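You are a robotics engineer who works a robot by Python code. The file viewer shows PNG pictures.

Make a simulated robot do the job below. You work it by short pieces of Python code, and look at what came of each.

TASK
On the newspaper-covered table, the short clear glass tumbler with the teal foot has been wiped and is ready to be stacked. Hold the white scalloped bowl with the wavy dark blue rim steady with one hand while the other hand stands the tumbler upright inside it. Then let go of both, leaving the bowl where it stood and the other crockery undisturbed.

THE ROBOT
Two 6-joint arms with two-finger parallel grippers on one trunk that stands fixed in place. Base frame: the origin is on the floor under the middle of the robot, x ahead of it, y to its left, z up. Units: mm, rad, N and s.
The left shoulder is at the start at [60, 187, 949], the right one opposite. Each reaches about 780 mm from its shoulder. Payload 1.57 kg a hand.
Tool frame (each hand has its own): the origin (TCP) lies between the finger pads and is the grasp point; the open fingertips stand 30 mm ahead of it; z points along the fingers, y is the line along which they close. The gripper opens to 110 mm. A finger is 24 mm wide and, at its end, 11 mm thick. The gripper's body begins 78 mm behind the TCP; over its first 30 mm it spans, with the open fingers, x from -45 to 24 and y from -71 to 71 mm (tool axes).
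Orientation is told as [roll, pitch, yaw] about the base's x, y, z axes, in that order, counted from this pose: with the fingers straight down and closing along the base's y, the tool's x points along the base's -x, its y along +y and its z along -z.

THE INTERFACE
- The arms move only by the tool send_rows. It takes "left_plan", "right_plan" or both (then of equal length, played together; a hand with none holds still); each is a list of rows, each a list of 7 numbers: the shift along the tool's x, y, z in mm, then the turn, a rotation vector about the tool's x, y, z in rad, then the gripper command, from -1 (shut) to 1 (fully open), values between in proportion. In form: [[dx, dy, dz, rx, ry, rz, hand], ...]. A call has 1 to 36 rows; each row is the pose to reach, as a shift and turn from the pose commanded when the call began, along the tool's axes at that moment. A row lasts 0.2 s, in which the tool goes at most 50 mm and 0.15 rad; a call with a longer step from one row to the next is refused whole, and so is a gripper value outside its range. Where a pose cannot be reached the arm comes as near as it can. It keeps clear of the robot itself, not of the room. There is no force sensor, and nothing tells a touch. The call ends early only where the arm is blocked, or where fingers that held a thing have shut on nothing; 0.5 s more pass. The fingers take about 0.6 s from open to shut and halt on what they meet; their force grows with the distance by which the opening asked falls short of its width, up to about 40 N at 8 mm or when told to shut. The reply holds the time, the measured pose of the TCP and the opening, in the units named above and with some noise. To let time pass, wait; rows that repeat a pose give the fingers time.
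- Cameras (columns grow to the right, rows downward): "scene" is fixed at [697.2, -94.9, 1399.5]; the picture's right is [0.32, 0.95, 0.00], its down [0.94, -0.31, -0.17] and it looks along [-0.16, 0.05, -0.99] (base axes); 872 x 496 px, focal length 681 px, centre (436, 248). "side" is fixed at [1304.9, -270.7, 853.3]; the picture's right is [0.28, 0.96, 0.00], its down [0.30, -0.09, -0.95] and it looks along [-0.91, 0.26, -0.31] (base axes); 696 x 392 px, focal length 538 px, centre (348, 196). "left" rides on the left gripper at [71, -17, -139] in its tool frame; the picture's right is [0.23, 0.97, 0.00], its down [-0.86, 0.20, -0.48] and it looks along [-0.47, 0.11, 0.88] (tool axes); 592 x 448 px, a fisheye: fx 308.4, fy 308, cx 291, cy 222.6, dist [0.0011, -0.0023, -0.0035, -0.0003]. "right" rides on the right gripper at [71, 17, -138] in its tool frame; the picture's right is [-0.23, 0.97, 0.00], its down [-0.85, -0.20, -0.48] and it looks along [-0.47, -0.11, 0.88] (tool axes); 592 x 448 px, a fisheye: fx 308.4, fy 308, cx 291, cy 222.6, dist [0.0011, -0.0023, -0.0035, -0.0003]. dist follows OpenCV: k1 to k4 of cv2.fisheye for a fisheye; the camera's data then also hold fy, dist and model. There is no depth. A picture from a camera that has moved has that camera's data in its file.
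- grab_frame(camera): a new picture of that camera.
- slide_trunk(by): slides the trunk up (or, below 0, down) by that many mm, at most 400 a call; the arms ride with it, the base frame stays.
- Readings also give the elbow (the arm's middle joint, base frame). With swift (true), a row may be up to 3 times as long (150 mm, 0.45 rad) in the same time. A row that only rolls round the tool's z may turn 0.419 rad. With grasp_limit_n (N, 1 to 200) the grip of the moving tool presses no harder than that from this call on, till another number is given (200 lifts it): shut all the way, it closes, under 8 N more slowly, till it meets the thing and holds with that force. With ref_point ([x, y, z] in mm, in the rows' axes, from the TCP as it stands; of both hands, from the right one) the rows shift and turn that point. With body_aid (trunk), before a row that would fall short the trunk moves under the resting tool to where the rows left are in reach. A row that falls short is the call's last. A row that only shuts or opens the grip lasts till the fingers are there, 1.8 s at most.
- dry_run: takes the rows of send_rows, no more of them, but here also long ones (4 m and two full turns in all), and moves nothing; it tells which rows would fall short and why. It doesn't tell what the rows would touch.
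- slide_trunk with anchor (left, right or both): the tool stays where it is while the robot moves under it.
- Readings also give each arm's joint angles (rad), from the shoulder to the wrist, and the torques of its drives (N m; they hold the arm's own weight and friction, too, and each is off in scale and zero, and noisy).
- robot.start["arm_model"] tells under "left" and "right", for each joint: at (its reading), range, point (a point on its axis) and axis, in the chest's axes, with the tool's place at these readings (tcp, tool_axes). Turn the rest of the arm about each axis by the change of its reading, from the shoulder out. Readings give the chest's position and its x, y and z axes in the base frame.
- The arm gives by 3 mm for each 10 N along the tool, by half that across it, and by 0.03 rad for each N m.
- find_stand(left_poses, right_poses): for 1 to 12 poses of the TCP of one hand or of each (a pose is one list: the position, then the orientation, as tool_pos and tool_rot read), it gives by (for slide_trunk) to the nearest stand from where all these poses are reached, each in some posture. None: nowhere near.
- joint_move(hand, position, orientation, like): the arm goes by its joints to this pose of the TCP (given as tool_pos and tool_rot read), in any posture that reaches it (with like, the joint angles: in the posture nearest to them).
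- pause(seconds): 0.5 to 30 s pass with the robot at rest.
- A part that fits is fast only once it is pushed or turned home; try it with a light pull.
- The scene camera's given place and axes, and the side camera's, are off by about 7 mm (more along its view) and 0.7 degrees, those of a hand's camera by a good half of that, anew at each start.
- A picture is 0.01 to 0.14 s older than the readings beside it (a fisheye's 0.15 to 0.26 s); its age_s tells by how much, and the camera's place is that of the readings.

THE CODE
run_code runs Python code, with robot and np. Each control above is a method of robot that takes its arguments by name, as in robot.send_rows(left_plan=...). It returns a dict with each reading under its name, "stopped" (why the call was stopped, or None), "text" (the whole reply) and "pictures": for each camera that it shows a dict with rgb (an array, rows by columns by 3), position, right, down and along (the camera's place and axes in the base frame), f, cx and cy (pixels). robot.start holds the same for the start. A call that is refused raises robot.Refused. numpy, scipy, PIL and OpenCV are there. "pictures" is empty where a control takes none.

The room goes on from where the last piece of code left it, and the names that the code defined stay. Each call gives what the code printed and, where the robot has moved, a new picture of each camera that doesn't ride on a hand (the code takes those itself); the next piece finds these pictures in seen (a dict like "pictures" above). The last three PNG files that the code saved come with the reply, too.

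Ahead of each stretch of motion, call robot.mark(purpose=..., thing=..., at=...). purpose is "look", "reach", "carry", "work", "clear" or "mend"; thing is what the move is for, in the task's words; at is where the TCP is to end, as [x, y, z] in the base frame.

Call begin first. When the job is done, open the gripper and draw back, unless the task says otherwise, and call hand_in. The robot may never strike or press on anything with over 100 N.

Request:
begin()

```text
The code runs in /workdir/runs/start0.
time: 0.0
left_tool_pos: [465.0, 201.6, 749.5]
left_tool_rot: [0.001, 0.0, 0.0]
left_gripper_width: 110.1
left_joint angles: [0.033, 0.688, 0.0, 1.689, 0.0, 0.766, -0.033]
left_joint torques: [0.45, -14.17, 0.43, -4.64, 0.06, 0.09, -0.14]
left_elbow: [266.7, 195.8, 1150.2]
right_tool_pos: [438.1, -223.8, 801.7]
right_tool_rot: [0.001, 0.002, 0.0]
right_gripper_width: 109.9
right_joint angles: [0.096, 0.506, 0.0, 1.777, 0.0, 0.857, -0.094]
right_joint torques: [-0.21, -10.21, -0.15, -3.74, 0.04, 0.05, -0.1]
right_elbow: [224.7, -204.5, 1183.7]
trunk travel left (down, up): [-477.0, 513.0]
chest position: [0.3, 1.1, 950.6]
chest axes: [[1.0, -0.0002, -0.0008], [0.0002, 1.0, 0.0], [0.0008, 0.0, 1.0]]
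at 0 s; pictures: scene, side
```

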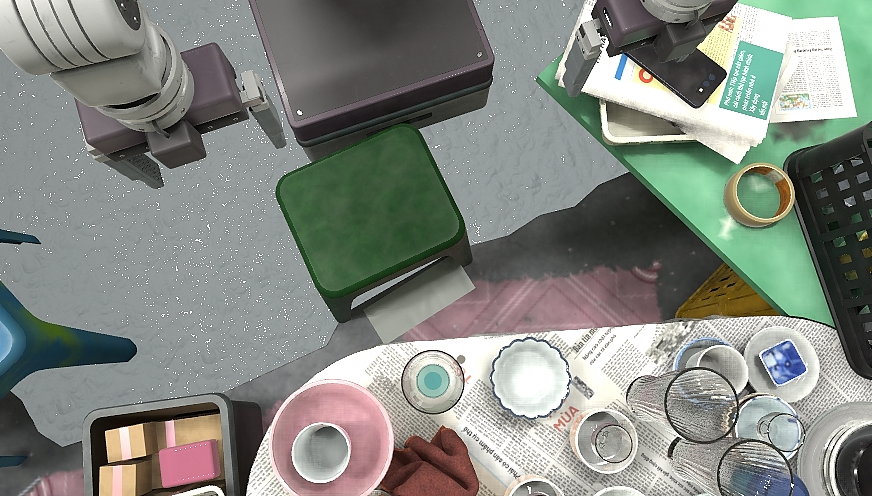

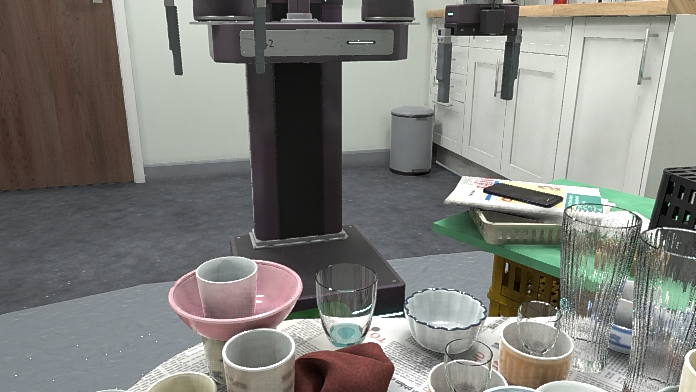

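```python
from PIL import Image
import cv2, json
S=robot.start
print(S.keys())
for k,p in S['pictures'].items():
    print(k,{a:b for a,b in p.items() if a!='rgb'})
print(S['arm_model'])
def crop(p,box,s,name):
    im=Image.fromarray(p['rgb'] if isinstance(p,dict) else p).crop(box)
    im=im.resize((int(im.width*s),int(im.height*s)),Image.BICUBIC); im.save(name)
crop(S['pictures']['scene'],(380,310,660,496),4,'a.png')
crop(S['pictures']['side'],(290,230,590,392),4,'b.png')
```

```text
dict_keys(['stopped', 'text', 'time', 'left_tool_pos', 'left_tool_rot', 'left_gripper_width', 'left_joint angles', 'left_joint torques', 'left_elbow', 'right_tool_pos', 'right_tool_rot', 'right_gripper_width', 'right_joint angles', 'right_joint torques', 'right_elbow', 'trunk travel left (down, up)', 'chest position', 'chest axes', 'pictures', 'arm_model'])
scene {'position': array([ 697.2,  -94.9, 1399.5]), 'right': array([0.3152, 0.949 , 0.    ]), 'down': array([ 0.9354, -0.3107, -0.1688]), 'along': array([-0.1601,  0.0532, -0.9857]), 'f': 681.4, 'cx': 436.0, 'cy': 248.0, 'age_s': 0.119}
right {'position': array([ 366.1, -207.4,  941.8]), 'right': array([ 0.2285,  0.9736, -0.0012]), 'down': array([ 0.8549, -0.2   ,  0.4786]), 'along': array([ 0.4657, -0.1104, -0.878 ]), 'f': 308.4, 'cx': 291.0, 'cy': 222.6, 'fy': 308.0, 'dist': array([ 0.0011, -0.0023, -0.0035, -0.0003]), 'model': 'fisheye', 'age_s': 0.173}
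left {'position': array([395.7, 182.4, 887. ]), 'right': array([-2.276e-01,  9.738e-01,  5.000e-04]), 'down': array([0.8558, 0.1997, 0.4772]), 'along': array([ 0.4646,  0.109 , -0.8788]), 'f': 308.4, 'cx': 291.0, 'cy': 222.6, 'fy': 308.0, 'dist': array([ 0.0011, -0.0023, -0.0035, -0.0003]), 'model': 'fisheye', 'age_s': 0.258}
side {'position': array([1304.9, -270.7,  853.3]), 'right': array([0.2775, 0.9607, 0.    ]), 'down': array([ 0.2958, -0.0855, -0.9514]), 'along': array([-0.914 ,  0.2641, -0.3079]), 'f': 538.5, 'cx': 348.0, 'cy': 196.0, 'age_s': 0.104}
{'left': {'at': [0.03264, 0.68679, 0.0, 1.68913, -0.00017, 0.7655, -0.03281], 'range': [[-2.25147, 2.25147], [-0.31416, 2.70526], [0.0, 0.0], [0.03491, 2.56563], [-2.86234, 2.86234], [-0.95993, 2.00713], [-3.00197, 3.00197]], 'point': [[59.3, 187.4, -101.7], [59.2, 187.4, -1.7], [113.5, 189.2, 64.6], [266.0, 194.2, 198.2], [345.7, 196.8, 163.4], [464.2, 200.6, 40.3], [464.3, 200.6, -29.7]], 'axis': [[-0.0008, 0.0, 1.0], [-0.0326, 0.9995, -0.0001], [0.0, 0.0, 0.0], [-0.0326, 0.9995, -0.0001], [-0.6932, -0.0226, 0.7204], [-0.0325, 0.9995, 0.0001], [-0.001, -0.0001, 1.0]], 'slides': [False, False, False, False, False, False, False], 'tcp': [464.5, 200.6, -202.7], 'tool_axes': [[-1.0, 0.0003, -0.001], [0.0003, 1.0, 0.0001], [0.001, 0.0001, -1.0]]}, 'right': {'at': [0.09529, 0.50649, 0.0, 1.77744, -0.00017, 0.85783, -0.09512], 'range': [[-2.25147, 2.25147], [-0.31416, 2.70526], [0.0, 0.0], [0.03491, 2.56563], [-2.86234, 2.86234], [-0.95993, 2.00713], [-3.00197, 3.00197]], 'point': [[59.3, -187.3, -101.7], [59.2, -187.3, -1.7], [100.6, -191.3, 73.3], [226.1, -203.3, 232.1], [308.4, -211.2, 204.8], [437.2, -223.5, 93.1], [437.2, -223.5, 23.1]], 'axis': [[0.0008, 0.0, -1.0], [0.0952, 0.9955, 0.0], [0.0, 0.0, 0.0], [0.0952, 0.9955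, 0.0], [0.7534, -0.072, -0.6536], [0.0951, 0.9955, 0.0], [0.0007, -0.0001, -1.0]], 'slides': [False, False, False, False, False, False, False], 'tcp': [437.3, -223.5, -149.9], 'tool_axes': [[-1.0, 0.0002, -0.0007], [0.0002, 1.0, -0.0001], [0.0007, -0.0001, -1.0]]}}
at 0 s; pictures: a.png, b.png
```

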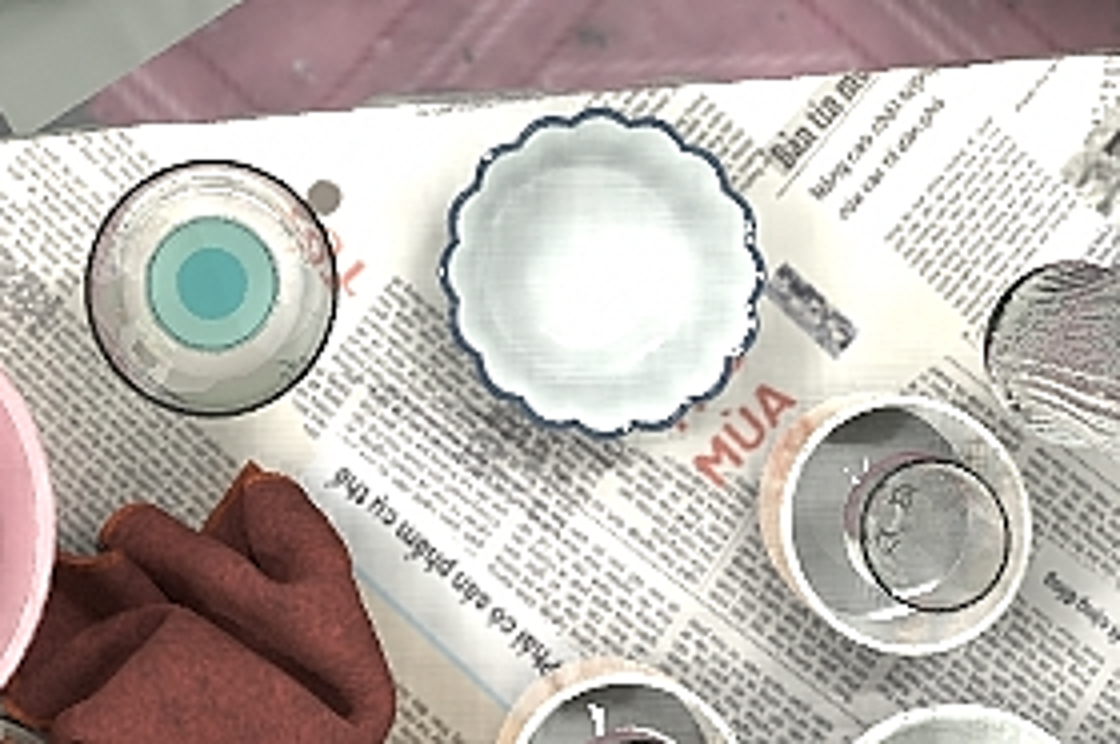

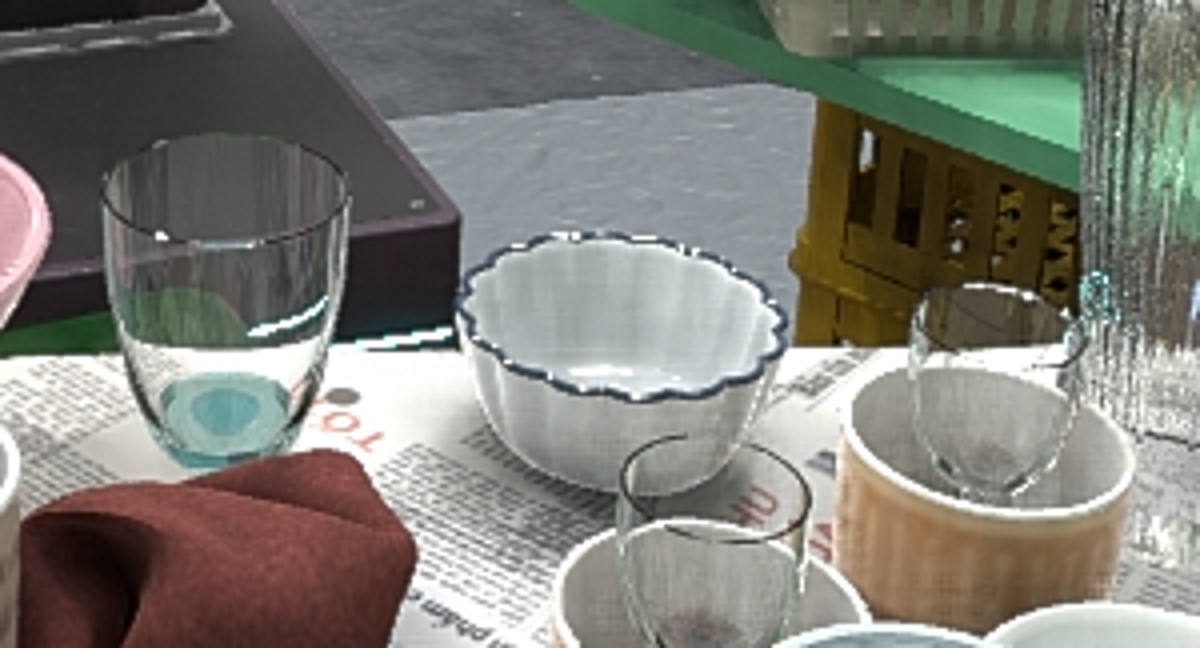

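```python
from scipy.spatial.transform import Rotation as Rot
from scipy.optimize import least_squares
P0=S['pictures']
def ray(p,u,v):
    if p.get('model')=='fisheye':
        K=np.array([[p['f'],0,p['cx']],[0,p['fy'],p['cy']],[0,0,1.]])
        x,y=cv2.fisheye.undistortPoints(np.array([[[u,v]]],float),K,np.array(p['dist'],float))[0,0]
    else:
        x,y=(u-p['cx'])/p['f'],(v-p['cy'])/p['f']
    d=p['along']+x*p['right']+y*p['down']; return np.array(p['position'],float),d/np.linalg.norm(d)
def proj(p,X):
    X=np.atleast_2d(X)-p['position']
    x,y,z=X@p['right'],X@p['down'],X@p['along']
    if p.get('model')=='fisheye':
        r=np.hypot(x,y)+1e-9;t=np.arctan2(r,z);k=p['dist']
        td=t*(1+k[0]*t**2+k[1]*t**4+k[2]*t**6+k[3]*t**8)
        return np.c_[p['cx']+p['f']*td*x/r,p['cy']+p['fy']*td*y/r]
    return np.c_[p['cx']+p['f']*x/z,p['cy']+p['f']*y/z]
def tri(*rs):
    A=np.zeros((3,3));b=np.zeros(3)
    for o,d in rs:
        M=np.eye(3)-np.outer(d,d);A+=M;b+=M@o
    X=np.linalg.solve(A,b)
    return X,[np.linalg.norm(np.cross(X-o,d)) for o,d in rs]
def atz(p,u,v,z):
    o,d=ray(p,u,v);return o+d*(z-o[2])/d[2]
sc=lambda x,y:(380+x/4-.5,310+y/4-.5)
sd=lambda x,y:(290+x/4-.5,230+y/4-.5)
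np.set_printoptions(precision=1,suppress=True)
for n,a,b in [('trim',(211,287),(226,190)),('tfoot',(212,284),(226,414)),('brim',(602,273),(623,314)),('dot',(324,196),(343,396)),('orange',(903,524),(988,440)),('small glass',(935,535),(997,327))]:
    X,e=tri(ray(P0['scene'],*sc(*a)),ray(P0['side'],*sd(*b)));print(n,X,e, (X-P0['scene']['position'])@P0['scene']['along']/681.4/4,(X-P0['side']['position'])@P0['side']['along']/538.5/4)
crop(P0['left'],(0,0,592,448),2,'a.png')
crop(P0['right'],(0,0,592,448),2,'b.png')
crop(P0['side'],(0,0,696,392),2,'c.png')
```

```text
trim [ 715.2 -104.3  548. ] [np.float64(1.328315424534701), np.float64(1.328315424534774)] 0.3067063696832868 0.3142729904835188
tfoot [ 716.  -104.7  467.9] [np.float64(1.3489202422651563), np.float64(1.3489202422652173)] 0.33560730347323275 0.3253220544681392
brim [752.   16.6 505. ] [np.float64(1.8064315631294996), np.float64(1.8064315631293448)] 0.32246661498106177 0.3196412844782263
dot [700.4 -59.1 457.5] [np.float64(1.5002245590790109), np.float64(1.500224559079069)] 0.34119786070946345 0.33903608685253755
orange [854.9  79.5 511.2] [np.float64(1.6483708897435705), np.float64(1.6483708897436613)] 0.3154051488027307 0.28279326771453156
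small glass [854.1  79.7 546.9] [np.float64(0.6376892569616422), np.float64(0.6376892569615749)] 0.3025332701396601 0.2780315241618808
at 0 s; pictures: a.png, b.png, c.png
```

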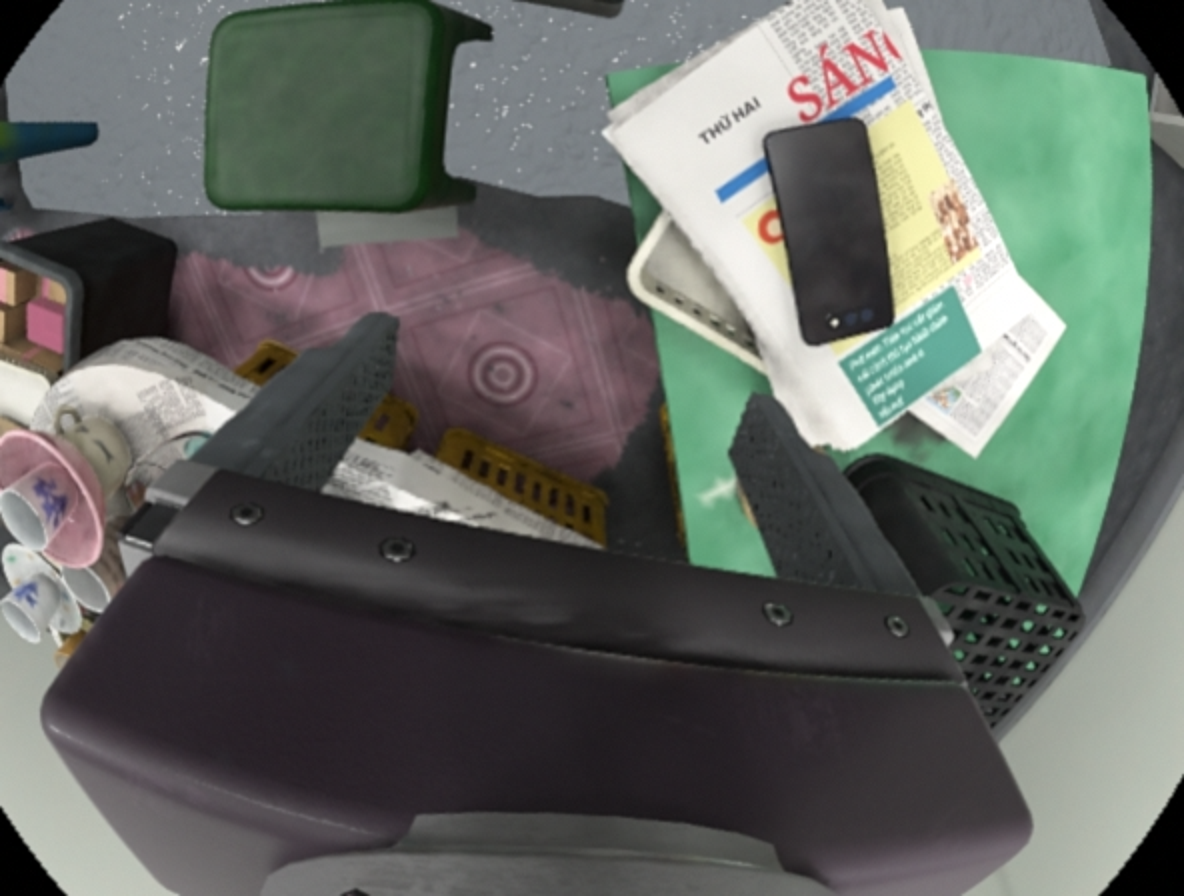

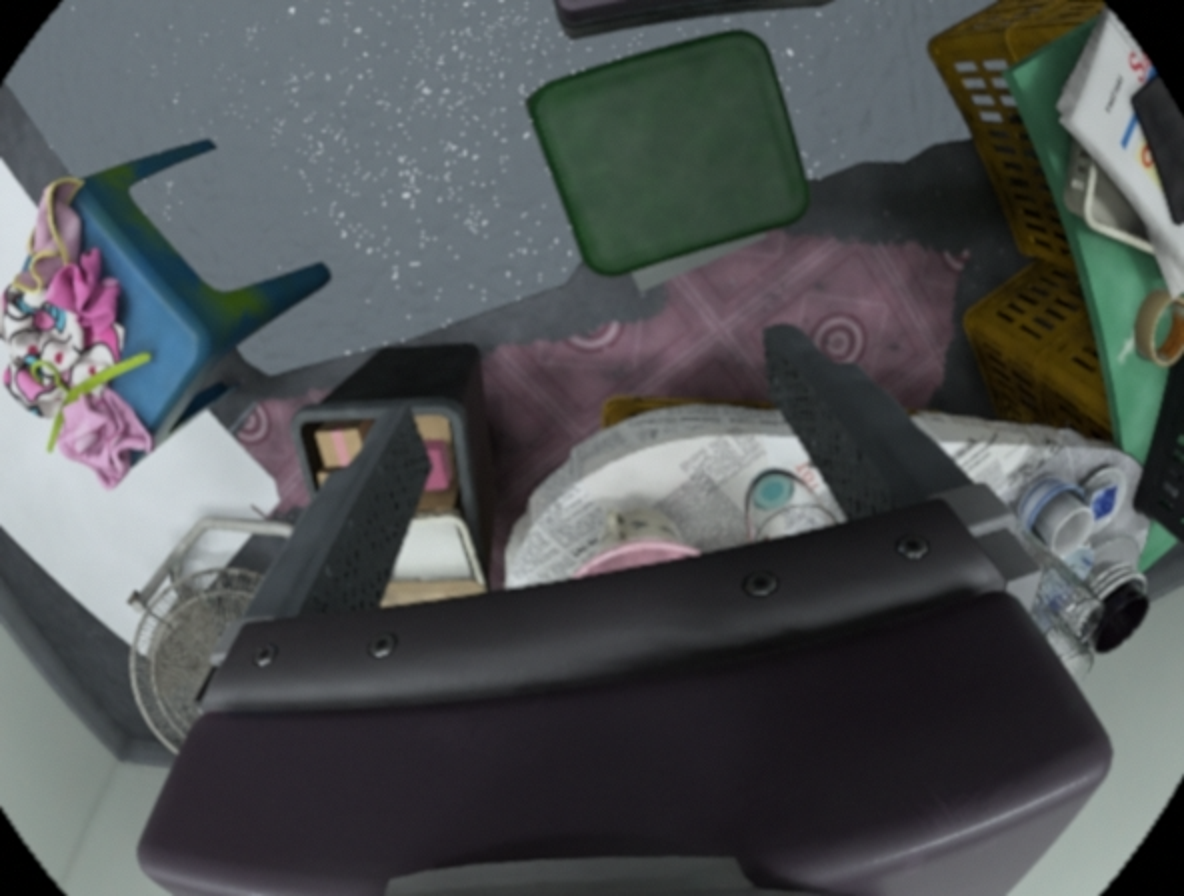

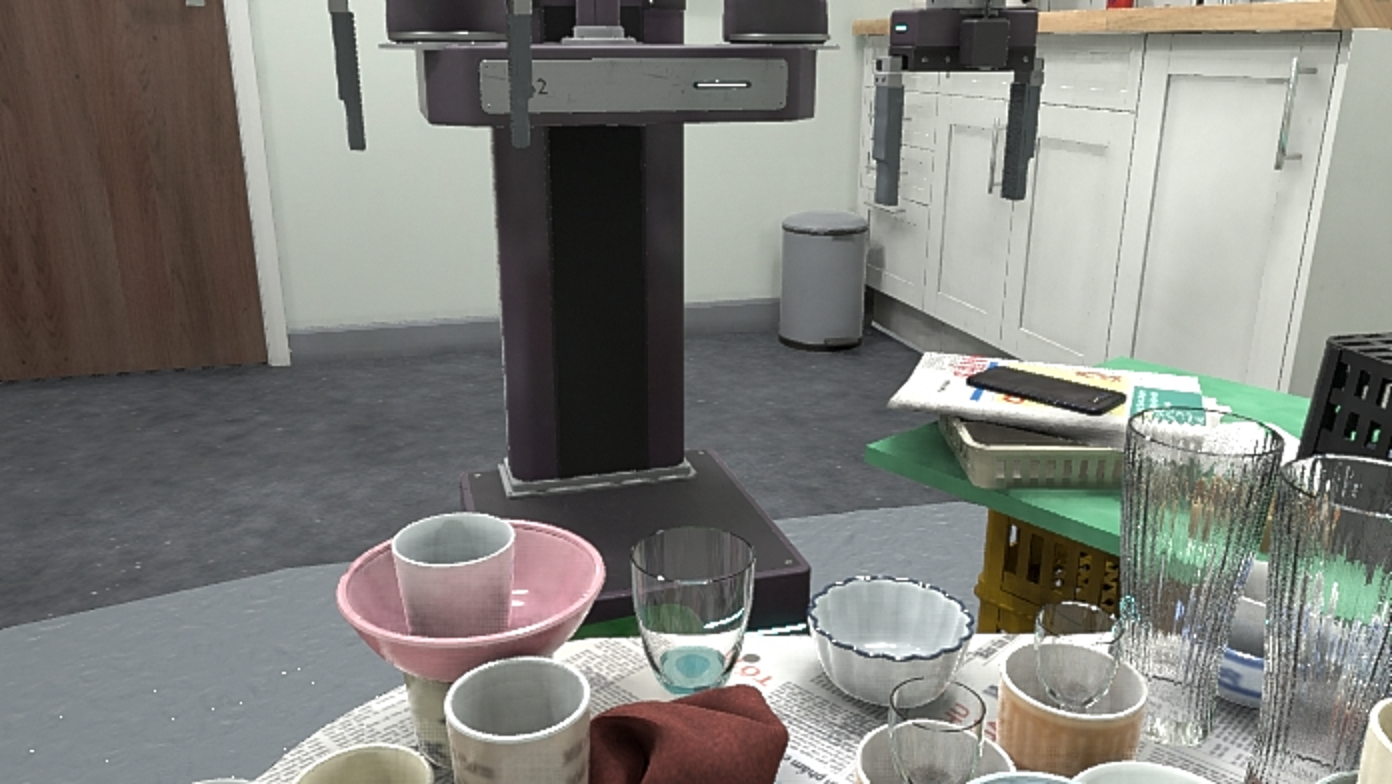

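```python
def T3(n,**kw):
    X,e=tri(*[ray(P0[k],*v) for k,v in kw.items()]);print(n,X,np.array(e));return X
T3('green corner',scene=(536,79),side=(433,223),left=(304,37),right=(504,35))
T3('news corner',scene=(581,91),side=(444,202),left=(302,66))
T3('phone c',scene=(703,108),left=(403,172))
T3('pink rim',scene=(332,440),side=(235.5,290))
T3('pink cup',scene=(321,452),side=(226,270))
T3('tall glass rim',scene=(701,405),side=(602,215))
T3('tall2 rim',scene=(755,477),side=(680,241))
T3('tape',scene=(759,194),right=(583,163))
T3('tfoot',scene=(432.5,380.5),side=(346,333),right=(386,245))
for u,v in [(300,385),(340,358),(380,345),(450,339),(520,333),(600,327),(660,323),(740,317)]:
    print('edge',atz(P0['scene'],u,v,457))
crop(P0['scene'],(520,0,872,330),3,'a.png')
crop(P0['scene'],(0,0,320,220),4,'b.png')
crop(P0['side'],(140,0,540,120),3.5,'c.png')
```

```text
green corner [347.1 184.6 451.5] [8.6 6.5 4.5 2.9]
news corner [397.  197.7 516.2] [17.3  9.4  9.1]
phone c [484.5 357.6 515.2] [1.8 1.8]
pink rim [ 741.9 -240.5  563.2] [0.6 0.6]
pink cup [ 749.2 -250.3  593. ] [0.2 0.2]
tall glass rim [829.9 165.8 643.1] [2.1 2.1]
tall2 rim [915.8 189.9 643.5] [0.4 0.4]
tape [615.9 408.4 473.1] [0.7 0.7]
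tfoot [ 712.4 -103.4  463.3] [4.3 2.1 3.4]
edge [ 664.9 -278.5  457. ]
edge [ 647.4 -216.5  457. ]
edge [ 647.9 -159.3  457. ]
edge [670.4 -65.7 457. ]
edge [692.9  28.1 457. ]
edge [719.9 135.3 457. ]
edge [740.8 215.7 457. ]
edge [767.9 323.5 457. ]
at 0 s; pictures: a.png, b.png, c.png
```

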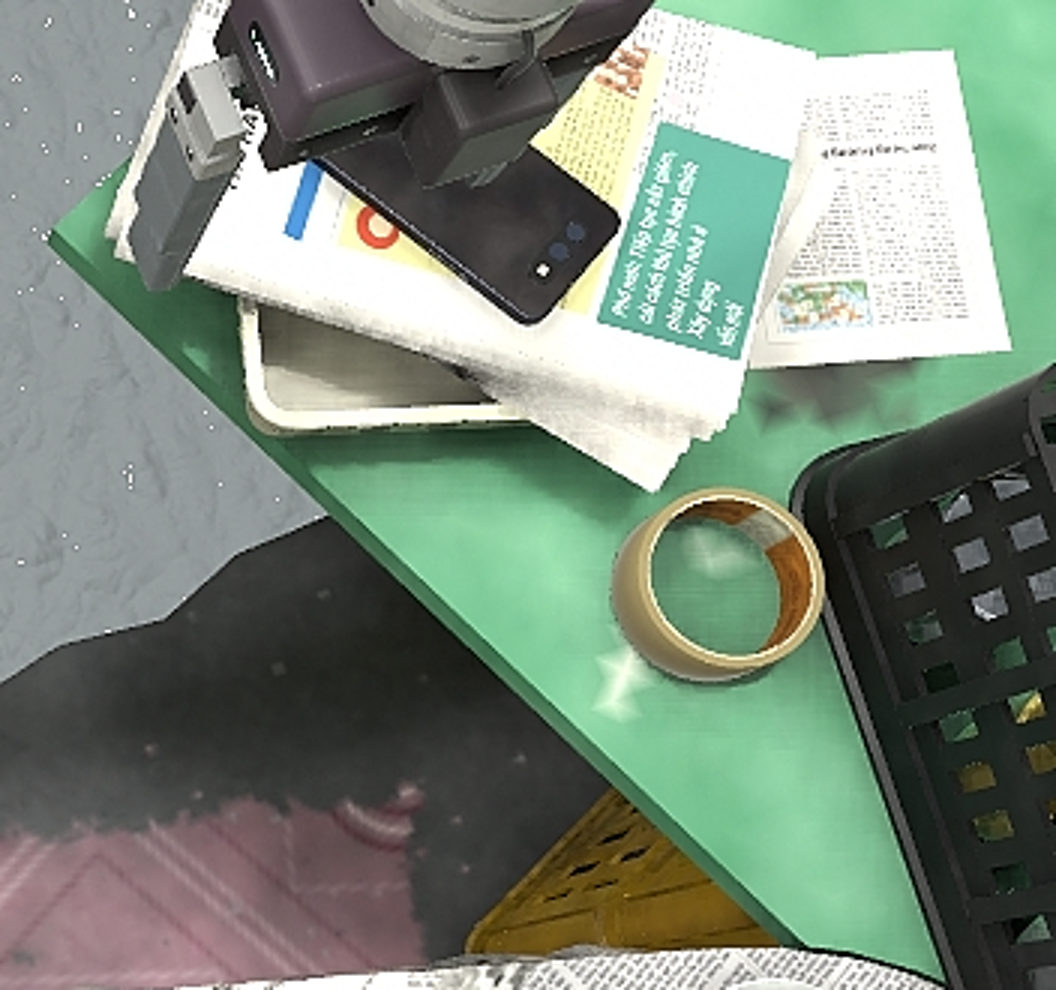

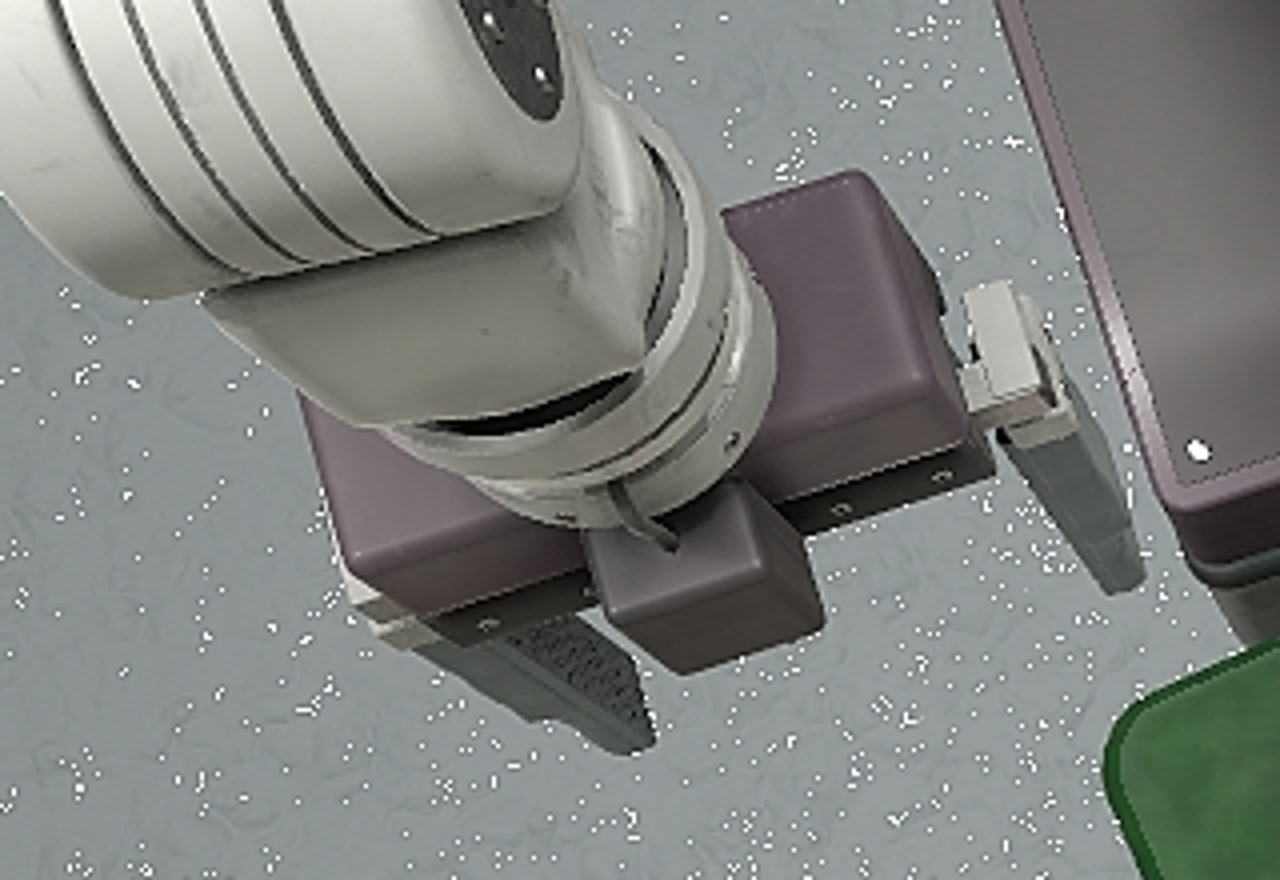

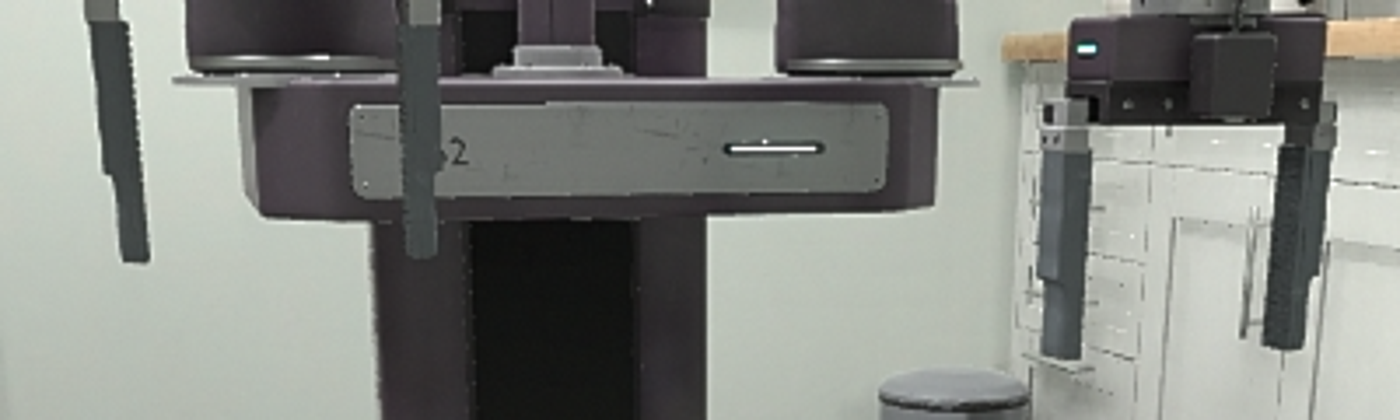

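```python
R0=np.diag([-1.,1,-1])
def Rof(rpy): return Rot.from_euler('xyz',rpy).as_matrix()@R0
def rpyof(R): return Rot.from_matrix(R@R0).as_euler('xyz')
def Rht(head,down,roll=0):
    return Rot.from_euler('z',head,degrees=True).as_matrix()@Rot.from_euler('y',-(90-down),degrees=True).as_matrix()@R0@Rot.from_euler('z',roll,degrees=True).as_matrix()
def box_edges(lo,hi):
    c=np.array([[x,y,z] for x in (lo[0],hi[0]) for y in (lo[1],hi[1]) for z in (lo[2],hi[2])],float)
    return [(c[i],c[j]) for i in range(8) for j in range(i+1,8) if bin(i^j).count('1')==1]
def hand_lines(pos,R,w,body=True):
    E=box_edges([-12,w/2,-30],[12,w/2+11,30])+box_edges([-12,-w/2-11,-30],[12,-w/2,30])
    if body:E+=box_edges([-24,-71,-130],[24,71,-78])
    return [np.linspace(pos+R@a,pos+R@b,8) for a,b in E]
def circ(c,r,n=60):
    t=np.linspace(0,2*np.pi,n);return np.array(c)+r*np.c_[np.cos(t),np.sin(t),0*t]
def over(p,lines,box,s,name,col=(255,0,0)):
    im=Image.fromarray(p['rgb']).crop(box);im=np.array(im.resize((int(im.width*s),int(im.height*s)),Image.BICUBIC))
    for L in lines:
        q=(proj(p,L)+.5-np.array(box[:2]))*s
        cv2.polylines(im,[np.round(q*8).astype(np.int32)],False,col,1,cv2.LINE_AA,3)
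    Image.fromarray(im).save(name)
def hl(r,h,body=True): return hand_lines(np.array(r[h+'_tool_pos']),Rof(r[h+'_tool_rot']),r[h+'_gripper_width'],body)
L=hl(S,'left')+hl(S,'right')
over(P0['scene'],L,(0,0,700,220),2.2,'a.png')
over(P0['side'],L,(140,0,540,120),3.5,'b.png')
AM=S['arm_model']
def fk(h,q,cz):
    m=AM[h];R=np.eye(3);t=np.zeros(3);pts=[]
    for i in range(7):
        p=np.array(m['point'][i]);pts.append(R@p+t)
        if i==2:continue
        a=np.array(m['axis'][i]);Ri=Rot.from_rotvec(a/np.linalg.norm(a)*(q[i]-m['at'][i])).as_matrix()
        t=t+R@(p-Ri@p);R=R@Ri
    c=np.array([0.3,1.1,cz])
    return R@np.array(m['tcp'])+t+c,R@np.array(m['tool_axes']).T,np.array(pts)+c
def ik(h,pos,R,cz,q0):
    idx=[0,1,3,4,5,6];rg=np.array(AM[h]['range'])[idx]
    def f(x):
        q=np.zeros(7);q[idx]=x;p,Rr,_=fk(h,q,cz)
        return np.r_[p-pos,200*Rot.from_matrix(Rr@R.T).as_rotvec()]
    s=least_squares(f,np.clip(np.array(q0)[idx],rg[:,0]+1e-4,rg[:,1]-1e-4),bounds=(rg[:,0],rg[:,1]))
    q=np.zeros(7);q[idx]=s.x;return q,np.linalg.norm(s.fun)
np.set_printoptions(precision=2,suppress=True,linewidth=150)
TB=np.array([715.,-104.5]);BW=np.array([752.,16.6])
for cz in (780,740,700):
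    print('cz',cz)
    for h,c,z,hd,dn,back in [('left',BW,485,-35,15,18),('left',BW,485,-40,20,18),('right',TB,528,10,25,12),('right',BW,533,28,25,12),('right',BW,600,28,25,12)]:
        R=Rht(hd,dn);pos=np.r_[c,z]-back*R[:,2]
        for q0 in ([0,1.3,0,1.0,0,-.4,0],):
            q,e=ik(h,pos,R,cz,q0);pts=fk(h,q,cz)[2];print(h,hd,dn,q,round(e,1),pts[3],pts[5])
```

```text
cz 780
left -35 15 [-0.06  1.77  0.    0.51 -0.99 -0.66  0.72] 0.0 [332.89 173.21 690.01] [545.5  161.24 552.51]
left -40 20 [-0.03  1.84  0.    0.25 -1.45 -0.62  1.16] 2.7 [326.09 180.21 670.43] [560.96 172.84 575.39]
right 10 25 [-0.1   1.24  0.    1.41 -0.12 -0.64  0.06] 0.0 [ 339.   -159.04  840.89] [ 487.43 -144.64  635.83]
right 28 25 [-0.19  1.44  0.    0.86 -0.79 -0.38  0.63] 0.0 [ 341.95 -131.66  783.18] [547.96 -91.88 640.82]
right 28 25 [-0.19  1.24  0.    1.01 -0.89 -0.35  0.73] 0.0 [ 335.44 -132.91  839.89] [547.96 -91.87 707.82]
cz 740
left -35 15 [-0.06  1.56  0.    0.8  -0.9  -0.7   0.61] 0.0 [345.08 172.53 707.29] [545.5  161.24 552.51]
left -40 20 [-0.03  1.59  0.    0.64 -1.28 -0.66  0.94] 0.0 [344.64 180.51 700.86] [564.14 174.29 574.23]
right 10 25 [-0.1   1.12  0.    1.48 -0.13 -0.59  0.07] 0.0 [ 329.65 -159.95  833.72] [ 487.43 -144.64  635.83]
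right 28 25 [-0.19  1.31  0.    0.97 -0.83 -0.37  0.67] 0.0 [ 339.16 -132.2   778.91] [547.96 -91.88 640.82]
right 28 25 [-0.19  1.14  0.    1.05 -1.03 -0.32  0.88] 0.0 [ 328.22 -134.31  827.01] [547.95 -91.87 707.82]
cz 700
left -35 15 [-0.06  1.42  0.    0.95 -0.9  -0.71  0.6 ] 0.0 [346.55 172.45 709.18] [545.5  161.24 552.51]
left -40 20 [-0.03  1.43  0.    0.81 -1.25 -0.66  0.91] 0.0 [347.01 180.45 704.88] [564.14 174.29 574.23]
right 10 25 [-0.1   1.01  0.    1.53 -0.14 -0.53  0.09] 0.0 [ 317.44 -161.14  823.24] [ 487.43 -144.64  635.83]
right 28 25 [-0.19  1.21  0.    1.03 -0.93 -0.34  0.77] 0.0 [ 333.27 -133.33  769.2 ] [547.96 -91.87 640.82]
right 28 25 [-0.19  1.06  0.    1.06 -1.25 -0.28  1.11] 0.0 [ 319.96 -135.9   809.67] [547.95 -91.87 707.81]
at 0 s; pictures: a.png, b.png
```

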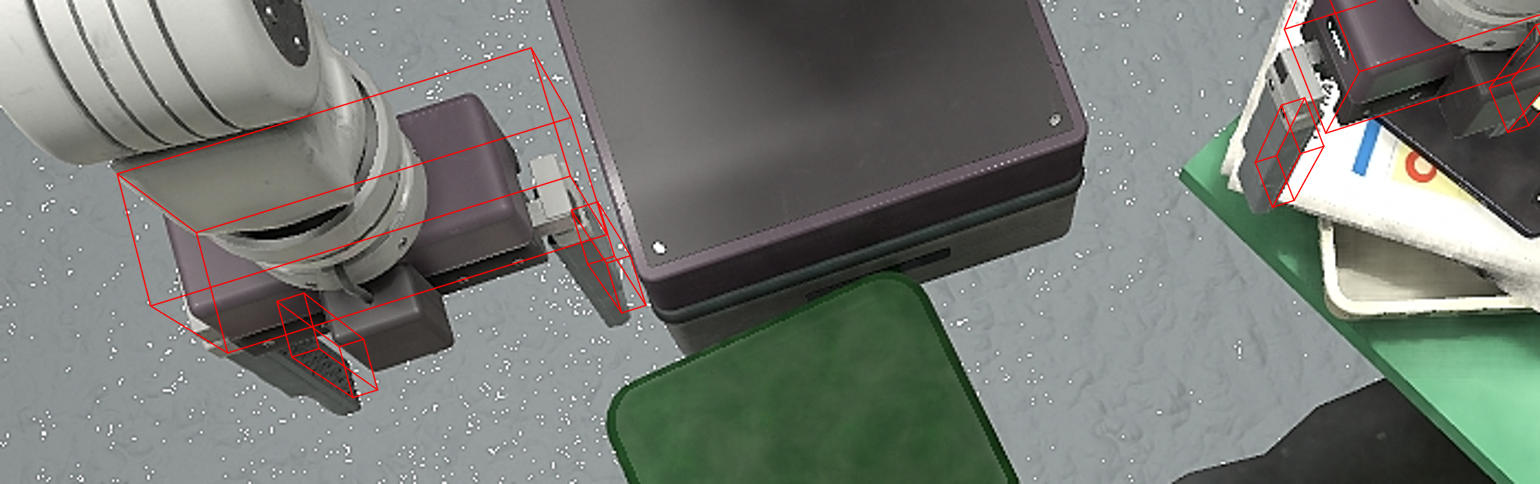

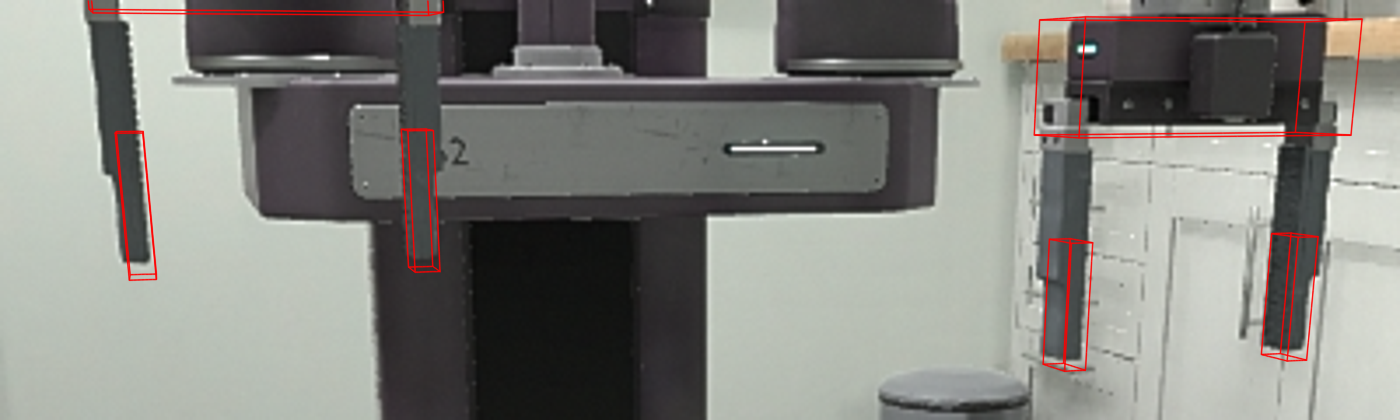

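```python
from scipy.spatial import cKDTree
def boxpts(lo,hi,s=4):
    g=[np.linspace(lo[i],hi[i],max(2,int((hi[i]-lo[i])/s)+1)) for i in range(3)]
    return np.stack(np.meshgrid(*g),-1).reshape(-1,3)
def handpts(h,pos,R,w):
    cy=-17 if h=='left' else 17
    P=[boxpts([-12,w/2,-5],[12,w/2+11,30]),boxpts([-12,-w/2-11,-5],[12,-w/2,30]),boxpts([-13,w/2,-78],[13,w/2+16,-5]),boxpts([-13,-w/2-16,-78],[13,-w/2,-5]),
       boxpts([-25,-71,-130],[25,71,-78]),boxpts([-47,-20,-125],[-24,20,-78]),boxpts([24,cy-22,-160],[90,cy+22,-125]),boxpts([-35,-35,-270],[35,35,-130],6)]
    return np.vstack(P)@R.T+pos
def pose(c,z,hd,dn,back):
    R=Rht(hd,dn);return np.r_[c,z]-back*R[:,2],R
zt=455
for lh,ld in [(-30,12),(-35,12),(-35,15),(-40,15)]:
    Lp=handpts('left',*pose(BW,zt+26,lh,ld,16),100);tr=cKDTree(Lp)
    out=[tr.query(handpts('right',*pose(TB,zt+75,3,25,12),96))[0].min()]
    for rh,rd in [(20,25),(25,25),(30,25),(35,25)]:
        out.append(tr.query(handpts('right',*pose(BW,zt+80,rh,rd,12),96))[0].min())
    print(lh,ld,np.array(out),ik('left',*pose(BW,zt+26,lh,ld,16),740,[0,1.3,0,1.0,0,-.4,0]),ik('left',*pose(BW,zt+26,lh,ld,110),740,[0,1.3,0,1.0,0,-.4,0]))
```

```text
-30 12 [20.28  1.02  1.31  1.45  2.42] (array([-0.1 ,  1.58,  0.  ,  0.85, -0.65, -0.74,  0.42]), np.float64(3.2486115196205192e-12)) (array([-0.01,  1.25,  0.  ,  1.51, -0.62, -0.96,  0.23]), np.float64(18.055093013975654))
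-35 12 [21.15  1.31  1.45  2.42  6.72] (array([-0.05,  1.63,  0.  ,  0.71, -0.87, -0.74,  0.59]), np.float64(6.154596700912216e-12)) (array([ 0.05,  1.29,  0.  ,  1.42, -0.81, -0.96,  0.32]), np.float64(16.187681962459717))
-35 15 [21.44  0.41  0.77  1.73  3.43] (array([-0.06,  1.59,  0.  ,  0.75, -0.92, -0.69,  0.63]), np.float64(1.028855271490734e-12)) (array([ 0.05,  1.26,  0.  ,  1.45, -0.81, -0.96,  0.32]), np.float64(5.810365419054072))
-40 15 [22.51  0.77  1.73  3.43  7.13] (array([-0.02,  1.69,  0.  ,  0.53, -1.19, -0.71,  0.88]), np.float64(2.0819376464106661e-13)) (array([ 0.1 ,  1.31,  0.  ,  1.33, -0.99, -0.96,  0.44]), np.float64(5.323452101937091))
at 0 s; pictures: none, as the robot has not moved
```

```python
T3('tray corner',scene=(606,139),left=(316,141),right=(536,96))
T3('news corner2',scene=(738,163),left=(410,224))
for lh,ld in [(-33,6),(-36,8),(-38,9)]:
    Lp=handpts('left',*pose(BW,zt+26,lh,ld,18),100);tr=cKDTree(Lp)
    out=[tr.query(handpts('right',*pose(TB,zt+75,3,25,12),96))[0].min()]
    for rh,rd in [(30,30),(35,30),(40,28),(35,33)]:
        out.append(tr.query(handpts('right',*pose(BW,zt+80,rh,rd,14),94))[0].min())
    print(lh,ld,np.array(out))
for cz in (720,680,640):
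    print('cz',cz)
    for h,c,z,hd,dn,back in [('left',BW,481,-36,8,18),('left',BW,481,-30,15,80),('right',TB,530,3,28,14),('right',TB,530,3,28,80),('right',BW,535,35,30,14),('right',BW,600,35,30,14),('right',BW,535,35,30,100)]:
        q,e=ik(h,*pose(c,z,hd,dn,back),cz,[0,1.3,0,1.0,0,-.4,0]);pts=fk(h,q,cz)[2];print(h,hd,dn,back,q,round(e,1),pts[3],pts[5])
```

```text
tray corner [471.87 236.92 470.29] [ 2.69 11.64 12.51]
news corner2 [566.11 401.49 486.91] [10.17 10.17]
-33 6 [20.41 16.17 17.3  18.81 18.74]
-36 8 [20.85 13.36 15.34 18.09 16.31]
-38 9 [21.27 12.31 15.11 18.56 15.76]
cz 720
left -36 8 18 [-0.04  1.61  0.    0.76 -0.84 -0.83  0.55] 0.0 [343.45 176.83 673.47] [542.92 168.56 517.28]
left -30 15 80 [-0.04  1.26  0.    1.43 -0.6  -0.92  0.26] 0.0 [341.27 177.97 775.44] [481.81 172.63 564.55]
right 3 28 14 [-0.16  1.03  0.    1.5   0.21 -0.47 -0.14] 0.0 [ 318.31 -144.06  836.69] [ 488.43 -116.4   650.72]
right 3 28 80 [-0.18  0.82  0.    1.85  0.19 -0.61 -0.1 ] 0.0 [ 287.12 -145.18  889.42] [ 430.23 -119.45  681.7 ]
right 35 30 14 [-0.15  1.29  0.    0.83 -1.63 -0.4   1.39] 0.0 [ 340.2  -144.85  765.94] [ 569.68 -111.03  663.53]
right 35 30 14 [-0.15  1.15  0.    0.87 -1.87 -0.42  1.66] 0.0 [ 330.71 -146.25  805.62] [ 569.67 -111.03  728.52]
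right 35 30 100 [-0.07  0.93  0.    1.43 -1.2  -0.5   0.86] 0.0 [ 308.44 -168.22  861.41] [ 508.69 -153.75  706.55]
cz 680
left -36 8 18 [-0.04  1.46  0.    0.93 -0.83 -0.84  0.53] 0.0 [346.96 176.69 677.86] [542.92 168.55 517.28]
left -30 15 80 [-0.04  1.13  0.    1.51 -0.62 -0.88  0.29] 0.0 [332.29 178.31 769.16] [481.81 172.63 564.55]
right 3 28 14 [-0.16  0.93  0.    1.52  0.25 -0.4  -0.18] 0.0 [ 304.88 -146.24  823.09] [ 488.43 -116.4   650.72]
right 3 28 80 [-0.18  0.71  0.    1.85  0.23 -0.51 -0.14] 0.0 [ 267.28 -148.76  873.74] [ 430.23 -119.45  681.7 ]
right 35 30 14 [-0.15  1.2   0.    0.86 -1.77 -0.41  1.54] 0.0 [ 334.62 -145.67  752.06] [ 569.67 -111.03  663.52]
right 35 30 14 [-0.15  1.08  0.    0.84 -2.06 -0.45  1.86] 0.0 [ 324.66 -147.14  782.88] [ 569.67 -111.03  728.51]
right 35 30 100 [-0.07  0.85  0.    1.42 -1.36 -0.47  1.05] 0.0 [ 295.18 -169.18  842.44] [ 508.68 -153.75  706.54]
cz 640
left -36 8 18 [-0.04  1.33  0.    1.05 -0.84 -0.83  0.55] 0.0 [344.62 176.79 674.95] [542.92 168.55 517.28]
left -30 15 80 [-0.04  1.02  0.    1.56 -0.66 -0.83  0.34] 0.0 [320.15 178.76 759.7 ] [481.81 172.63 564.55]
right 3 28 14 [-0.16  0.83  0.    1.53  0.32 -0.31 -0.25] 0.0 [ 290.4  -148.6   805.77] [ 488.43 -116.41  650.71]
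right 3 28 80 [-0.18  0.61  0.    1.84  0.29 -0.4  -0.21] 0.0 [ 247.02 -152.41  853.86] [ 430.23 -119.45  681.7 ]
right 35 30 14 [-0.15  1.12  0.    0.86 -1.94 -0.43  1.73] 0.0 [ 328.36 -146.59  732.75] [ 569.67 -111.03  663.51]
right 35 30 14 [-0.15  1.04  0.    0.76 -2.24 -0.52  2.07] 0.0 [ 320.1  -147.81  754.01] [ 569.67 -111.04  728.5 ]
right 35 30 100 [-0.07  0.77  0.    1.39 -1.57 -0.46  1.28] 0.0 [ 282.31 -170.11  819.6 ] [ 508.67 -153.74  706.53]
at 0 s; pictures: none, as the robot has not moved
```

```python
CMD={h:(np.array(S[h+'_tool_pos'],float),Rof([0,0,0])) for h in ('left','right')}
g=lambda w: float(np.clip(w/110*2-1,-1,1))
def rows(h,poses,ws):
    p0,Rc=CMD[h]
    if np.isscalar(ws): ws=[ws]*len(poses)
    return [[*map(float,Rc.T@(p-p0)),*map(float,Rot.from_matrix(Rc.T@R).as_rotvec()),g(w)] for (p,R),w in zip(poses,ws)]
def ease(n): return (1-np.cos(np.pi*np.arange(1,n+1)/n))/2
def steps(h,poses):
    P=[CMD[h]]+poses
    return max(np.linalg.norm(b[0]-a[0]) for a,b in zip(P,P[1:])),max(Rot.from_matrix(a[1].T@b[1]).magnitude() for a,b in zip(P,P[1:]))
DZ=250
pre={'left':pose(BW,483,-30,15,84),'right':pose(TB,530,3,30,90)}
paths={}
for h in ('left','right'):
    tp,tR=pre[h][0]+[0,0,DZ],pre[h][1]
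    q0=np.array(AM[h]['at']);q1,e=ik(h,tp,tR,950.6,[0,1.2,0,1.4,0,-.5,0]);print(h,tp,q1,e)
    paths[h]=[]
    for s in ease(17):
        p,R,_=fk(h,q0+s*(q1-q0),950.6);paths[h].append((p,Rot.from_matrix(R).as_matrix()))
    print(steps(h,paths[h]));print(np.array([p for p,R in paths[h]])[::2])
r=robot.dry_run(left_plan=rows('left',paths['left'],110),right_plan=rows('right',paths['right'],96));print(r['text'])
```

```text
left [681.73  57.17 754.74] [-0.03  1.18  0.    1.5  -0.61 -0.91  0.27] 1.8260766419728228e-13
(np.float64(29.271200753301304), 0.13414544012548082)
[[468.05 202.44 746.54]
 [493.35 207.15 737.12]
 [539.48 210.22 724.71]
 [595.71 201.5  717.54]
 [646.01 174.54 719.72]
 [676.85 134.18 729.45]
 [686.37  94.11 741.63]
 [684.12  66.65 751.18]
 [681.73  57.17 754.74]]
right [ 637.16 -108.58  825.  ] [-0.18  0.72  0.    1.87  0.23 -0.5  -0.14] 4.467969541335149e-13
(np.float64(23.304345638949435), 0.09658186854114253)
[[ 439.95 -221.37  799.86]
 [ 458.05 -213.21  794.03]
 [ 490.68 -197.64  786.4 ]
 [ 531.03 -176.9   782.59]
 [ 570.63 -154.71  786.25]
 [ 602.43 -135.    796.85]
 [ 623.26 -120.29  810.19]
 [ 634.   -111.49  820.93]
 [ 637.16 -108.58  825.  ]]
every row is in reach
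at 0 s; pictures: scene, side
```

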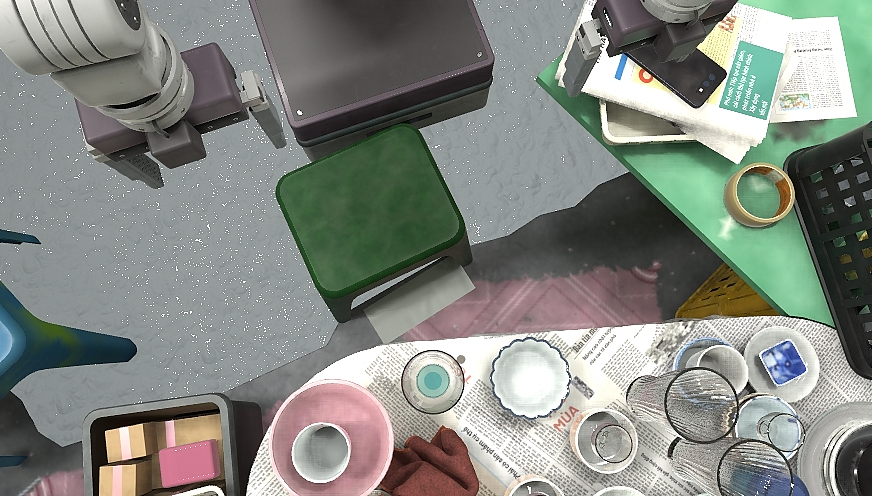

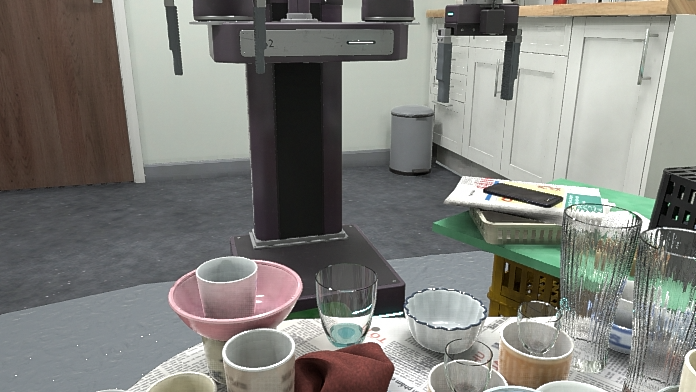

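```python
LOG=[]
def go(paths,ws,**kw):
    a={h+'_plan':rows(h,paths[h],ws[h]) for h in paths}
    r=robot.send_rows(**a,**kw)
    for h in paths: CMD[h]=paths[h][-1]
    print(r['stopped']);print(r['text']);return r
def snap(r,cams=('scene','side','left','right')):
    P={c:robot.grab_frame(camera=c)['pictures'][c] for c in cams};LOG.append((r,P));return P
robot.mark(purpose='reach',thing='white scalloped bowl (left hand) and glass tumbler (right hand)',at=[737,26,484])
r1=go(paths,{'left':110,'right':list(110-14*np.clip(np.arange(1,18)/4,0,1))})
P1=snap(r1)
over(P1['left'],hl(r1,'left',False)+[circ([*BW,505],52.7),circ([*TB,548],38.6)],(0,0,592,448),2,'a.png')
over(P1['right'],hl(r1,'right',False)+[circ([*BW,505],52.7),circ([*TB,548],38.6)],(0,0,592,448),2,'b.png')
```

```text
None
time: 4.5
left_tool_pos: [682.1, 55.9, 753.6]
left_tool_rot: [0.003, -1.303, -0.527]
left_gripper_width: 110.1
left_joint angles: [-0.035, 1.178, 0.0, 1.506, -0.609, -0.913, 0.264]
left_joint torques: [0.09, -17.25, 0.4, -4.39, 0.46, -1.0, -0.13]
left_elbow: [338.2, 175.8, 1028.2]
right_tool_pos: [636.6, -108.8, 826.5]
right_tool_rot: [0.003, -1.046, 0.05]
right_gripper_width: 95.8
right_joint angles: [-0.182, 0.712, 0.0, 1.883, 0.232, -0.508, -0.138]
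right_joint torques: [-0.16, -12.5, -0.11, -3.67, -0.1, -1.11, -0.07]
right_elbow: [267.5, -151.1, 1144.4]
left joints allow a turn about the tool's z of: [3.142, -2.618]
right joints allow a turn about the tool's z of: [3.142, -2.793]
trunk travel left (down, up): [-477.0, 513.0]
chest position: [0.5, 1.1, 950.6]
chest axes: [[1.0, 0.0, -0.001], [0.0, 1.0, 0.0], [0.001, 0.0, 1.0]]
at 4 s; pictures: scene, side, a.png, b.png
```

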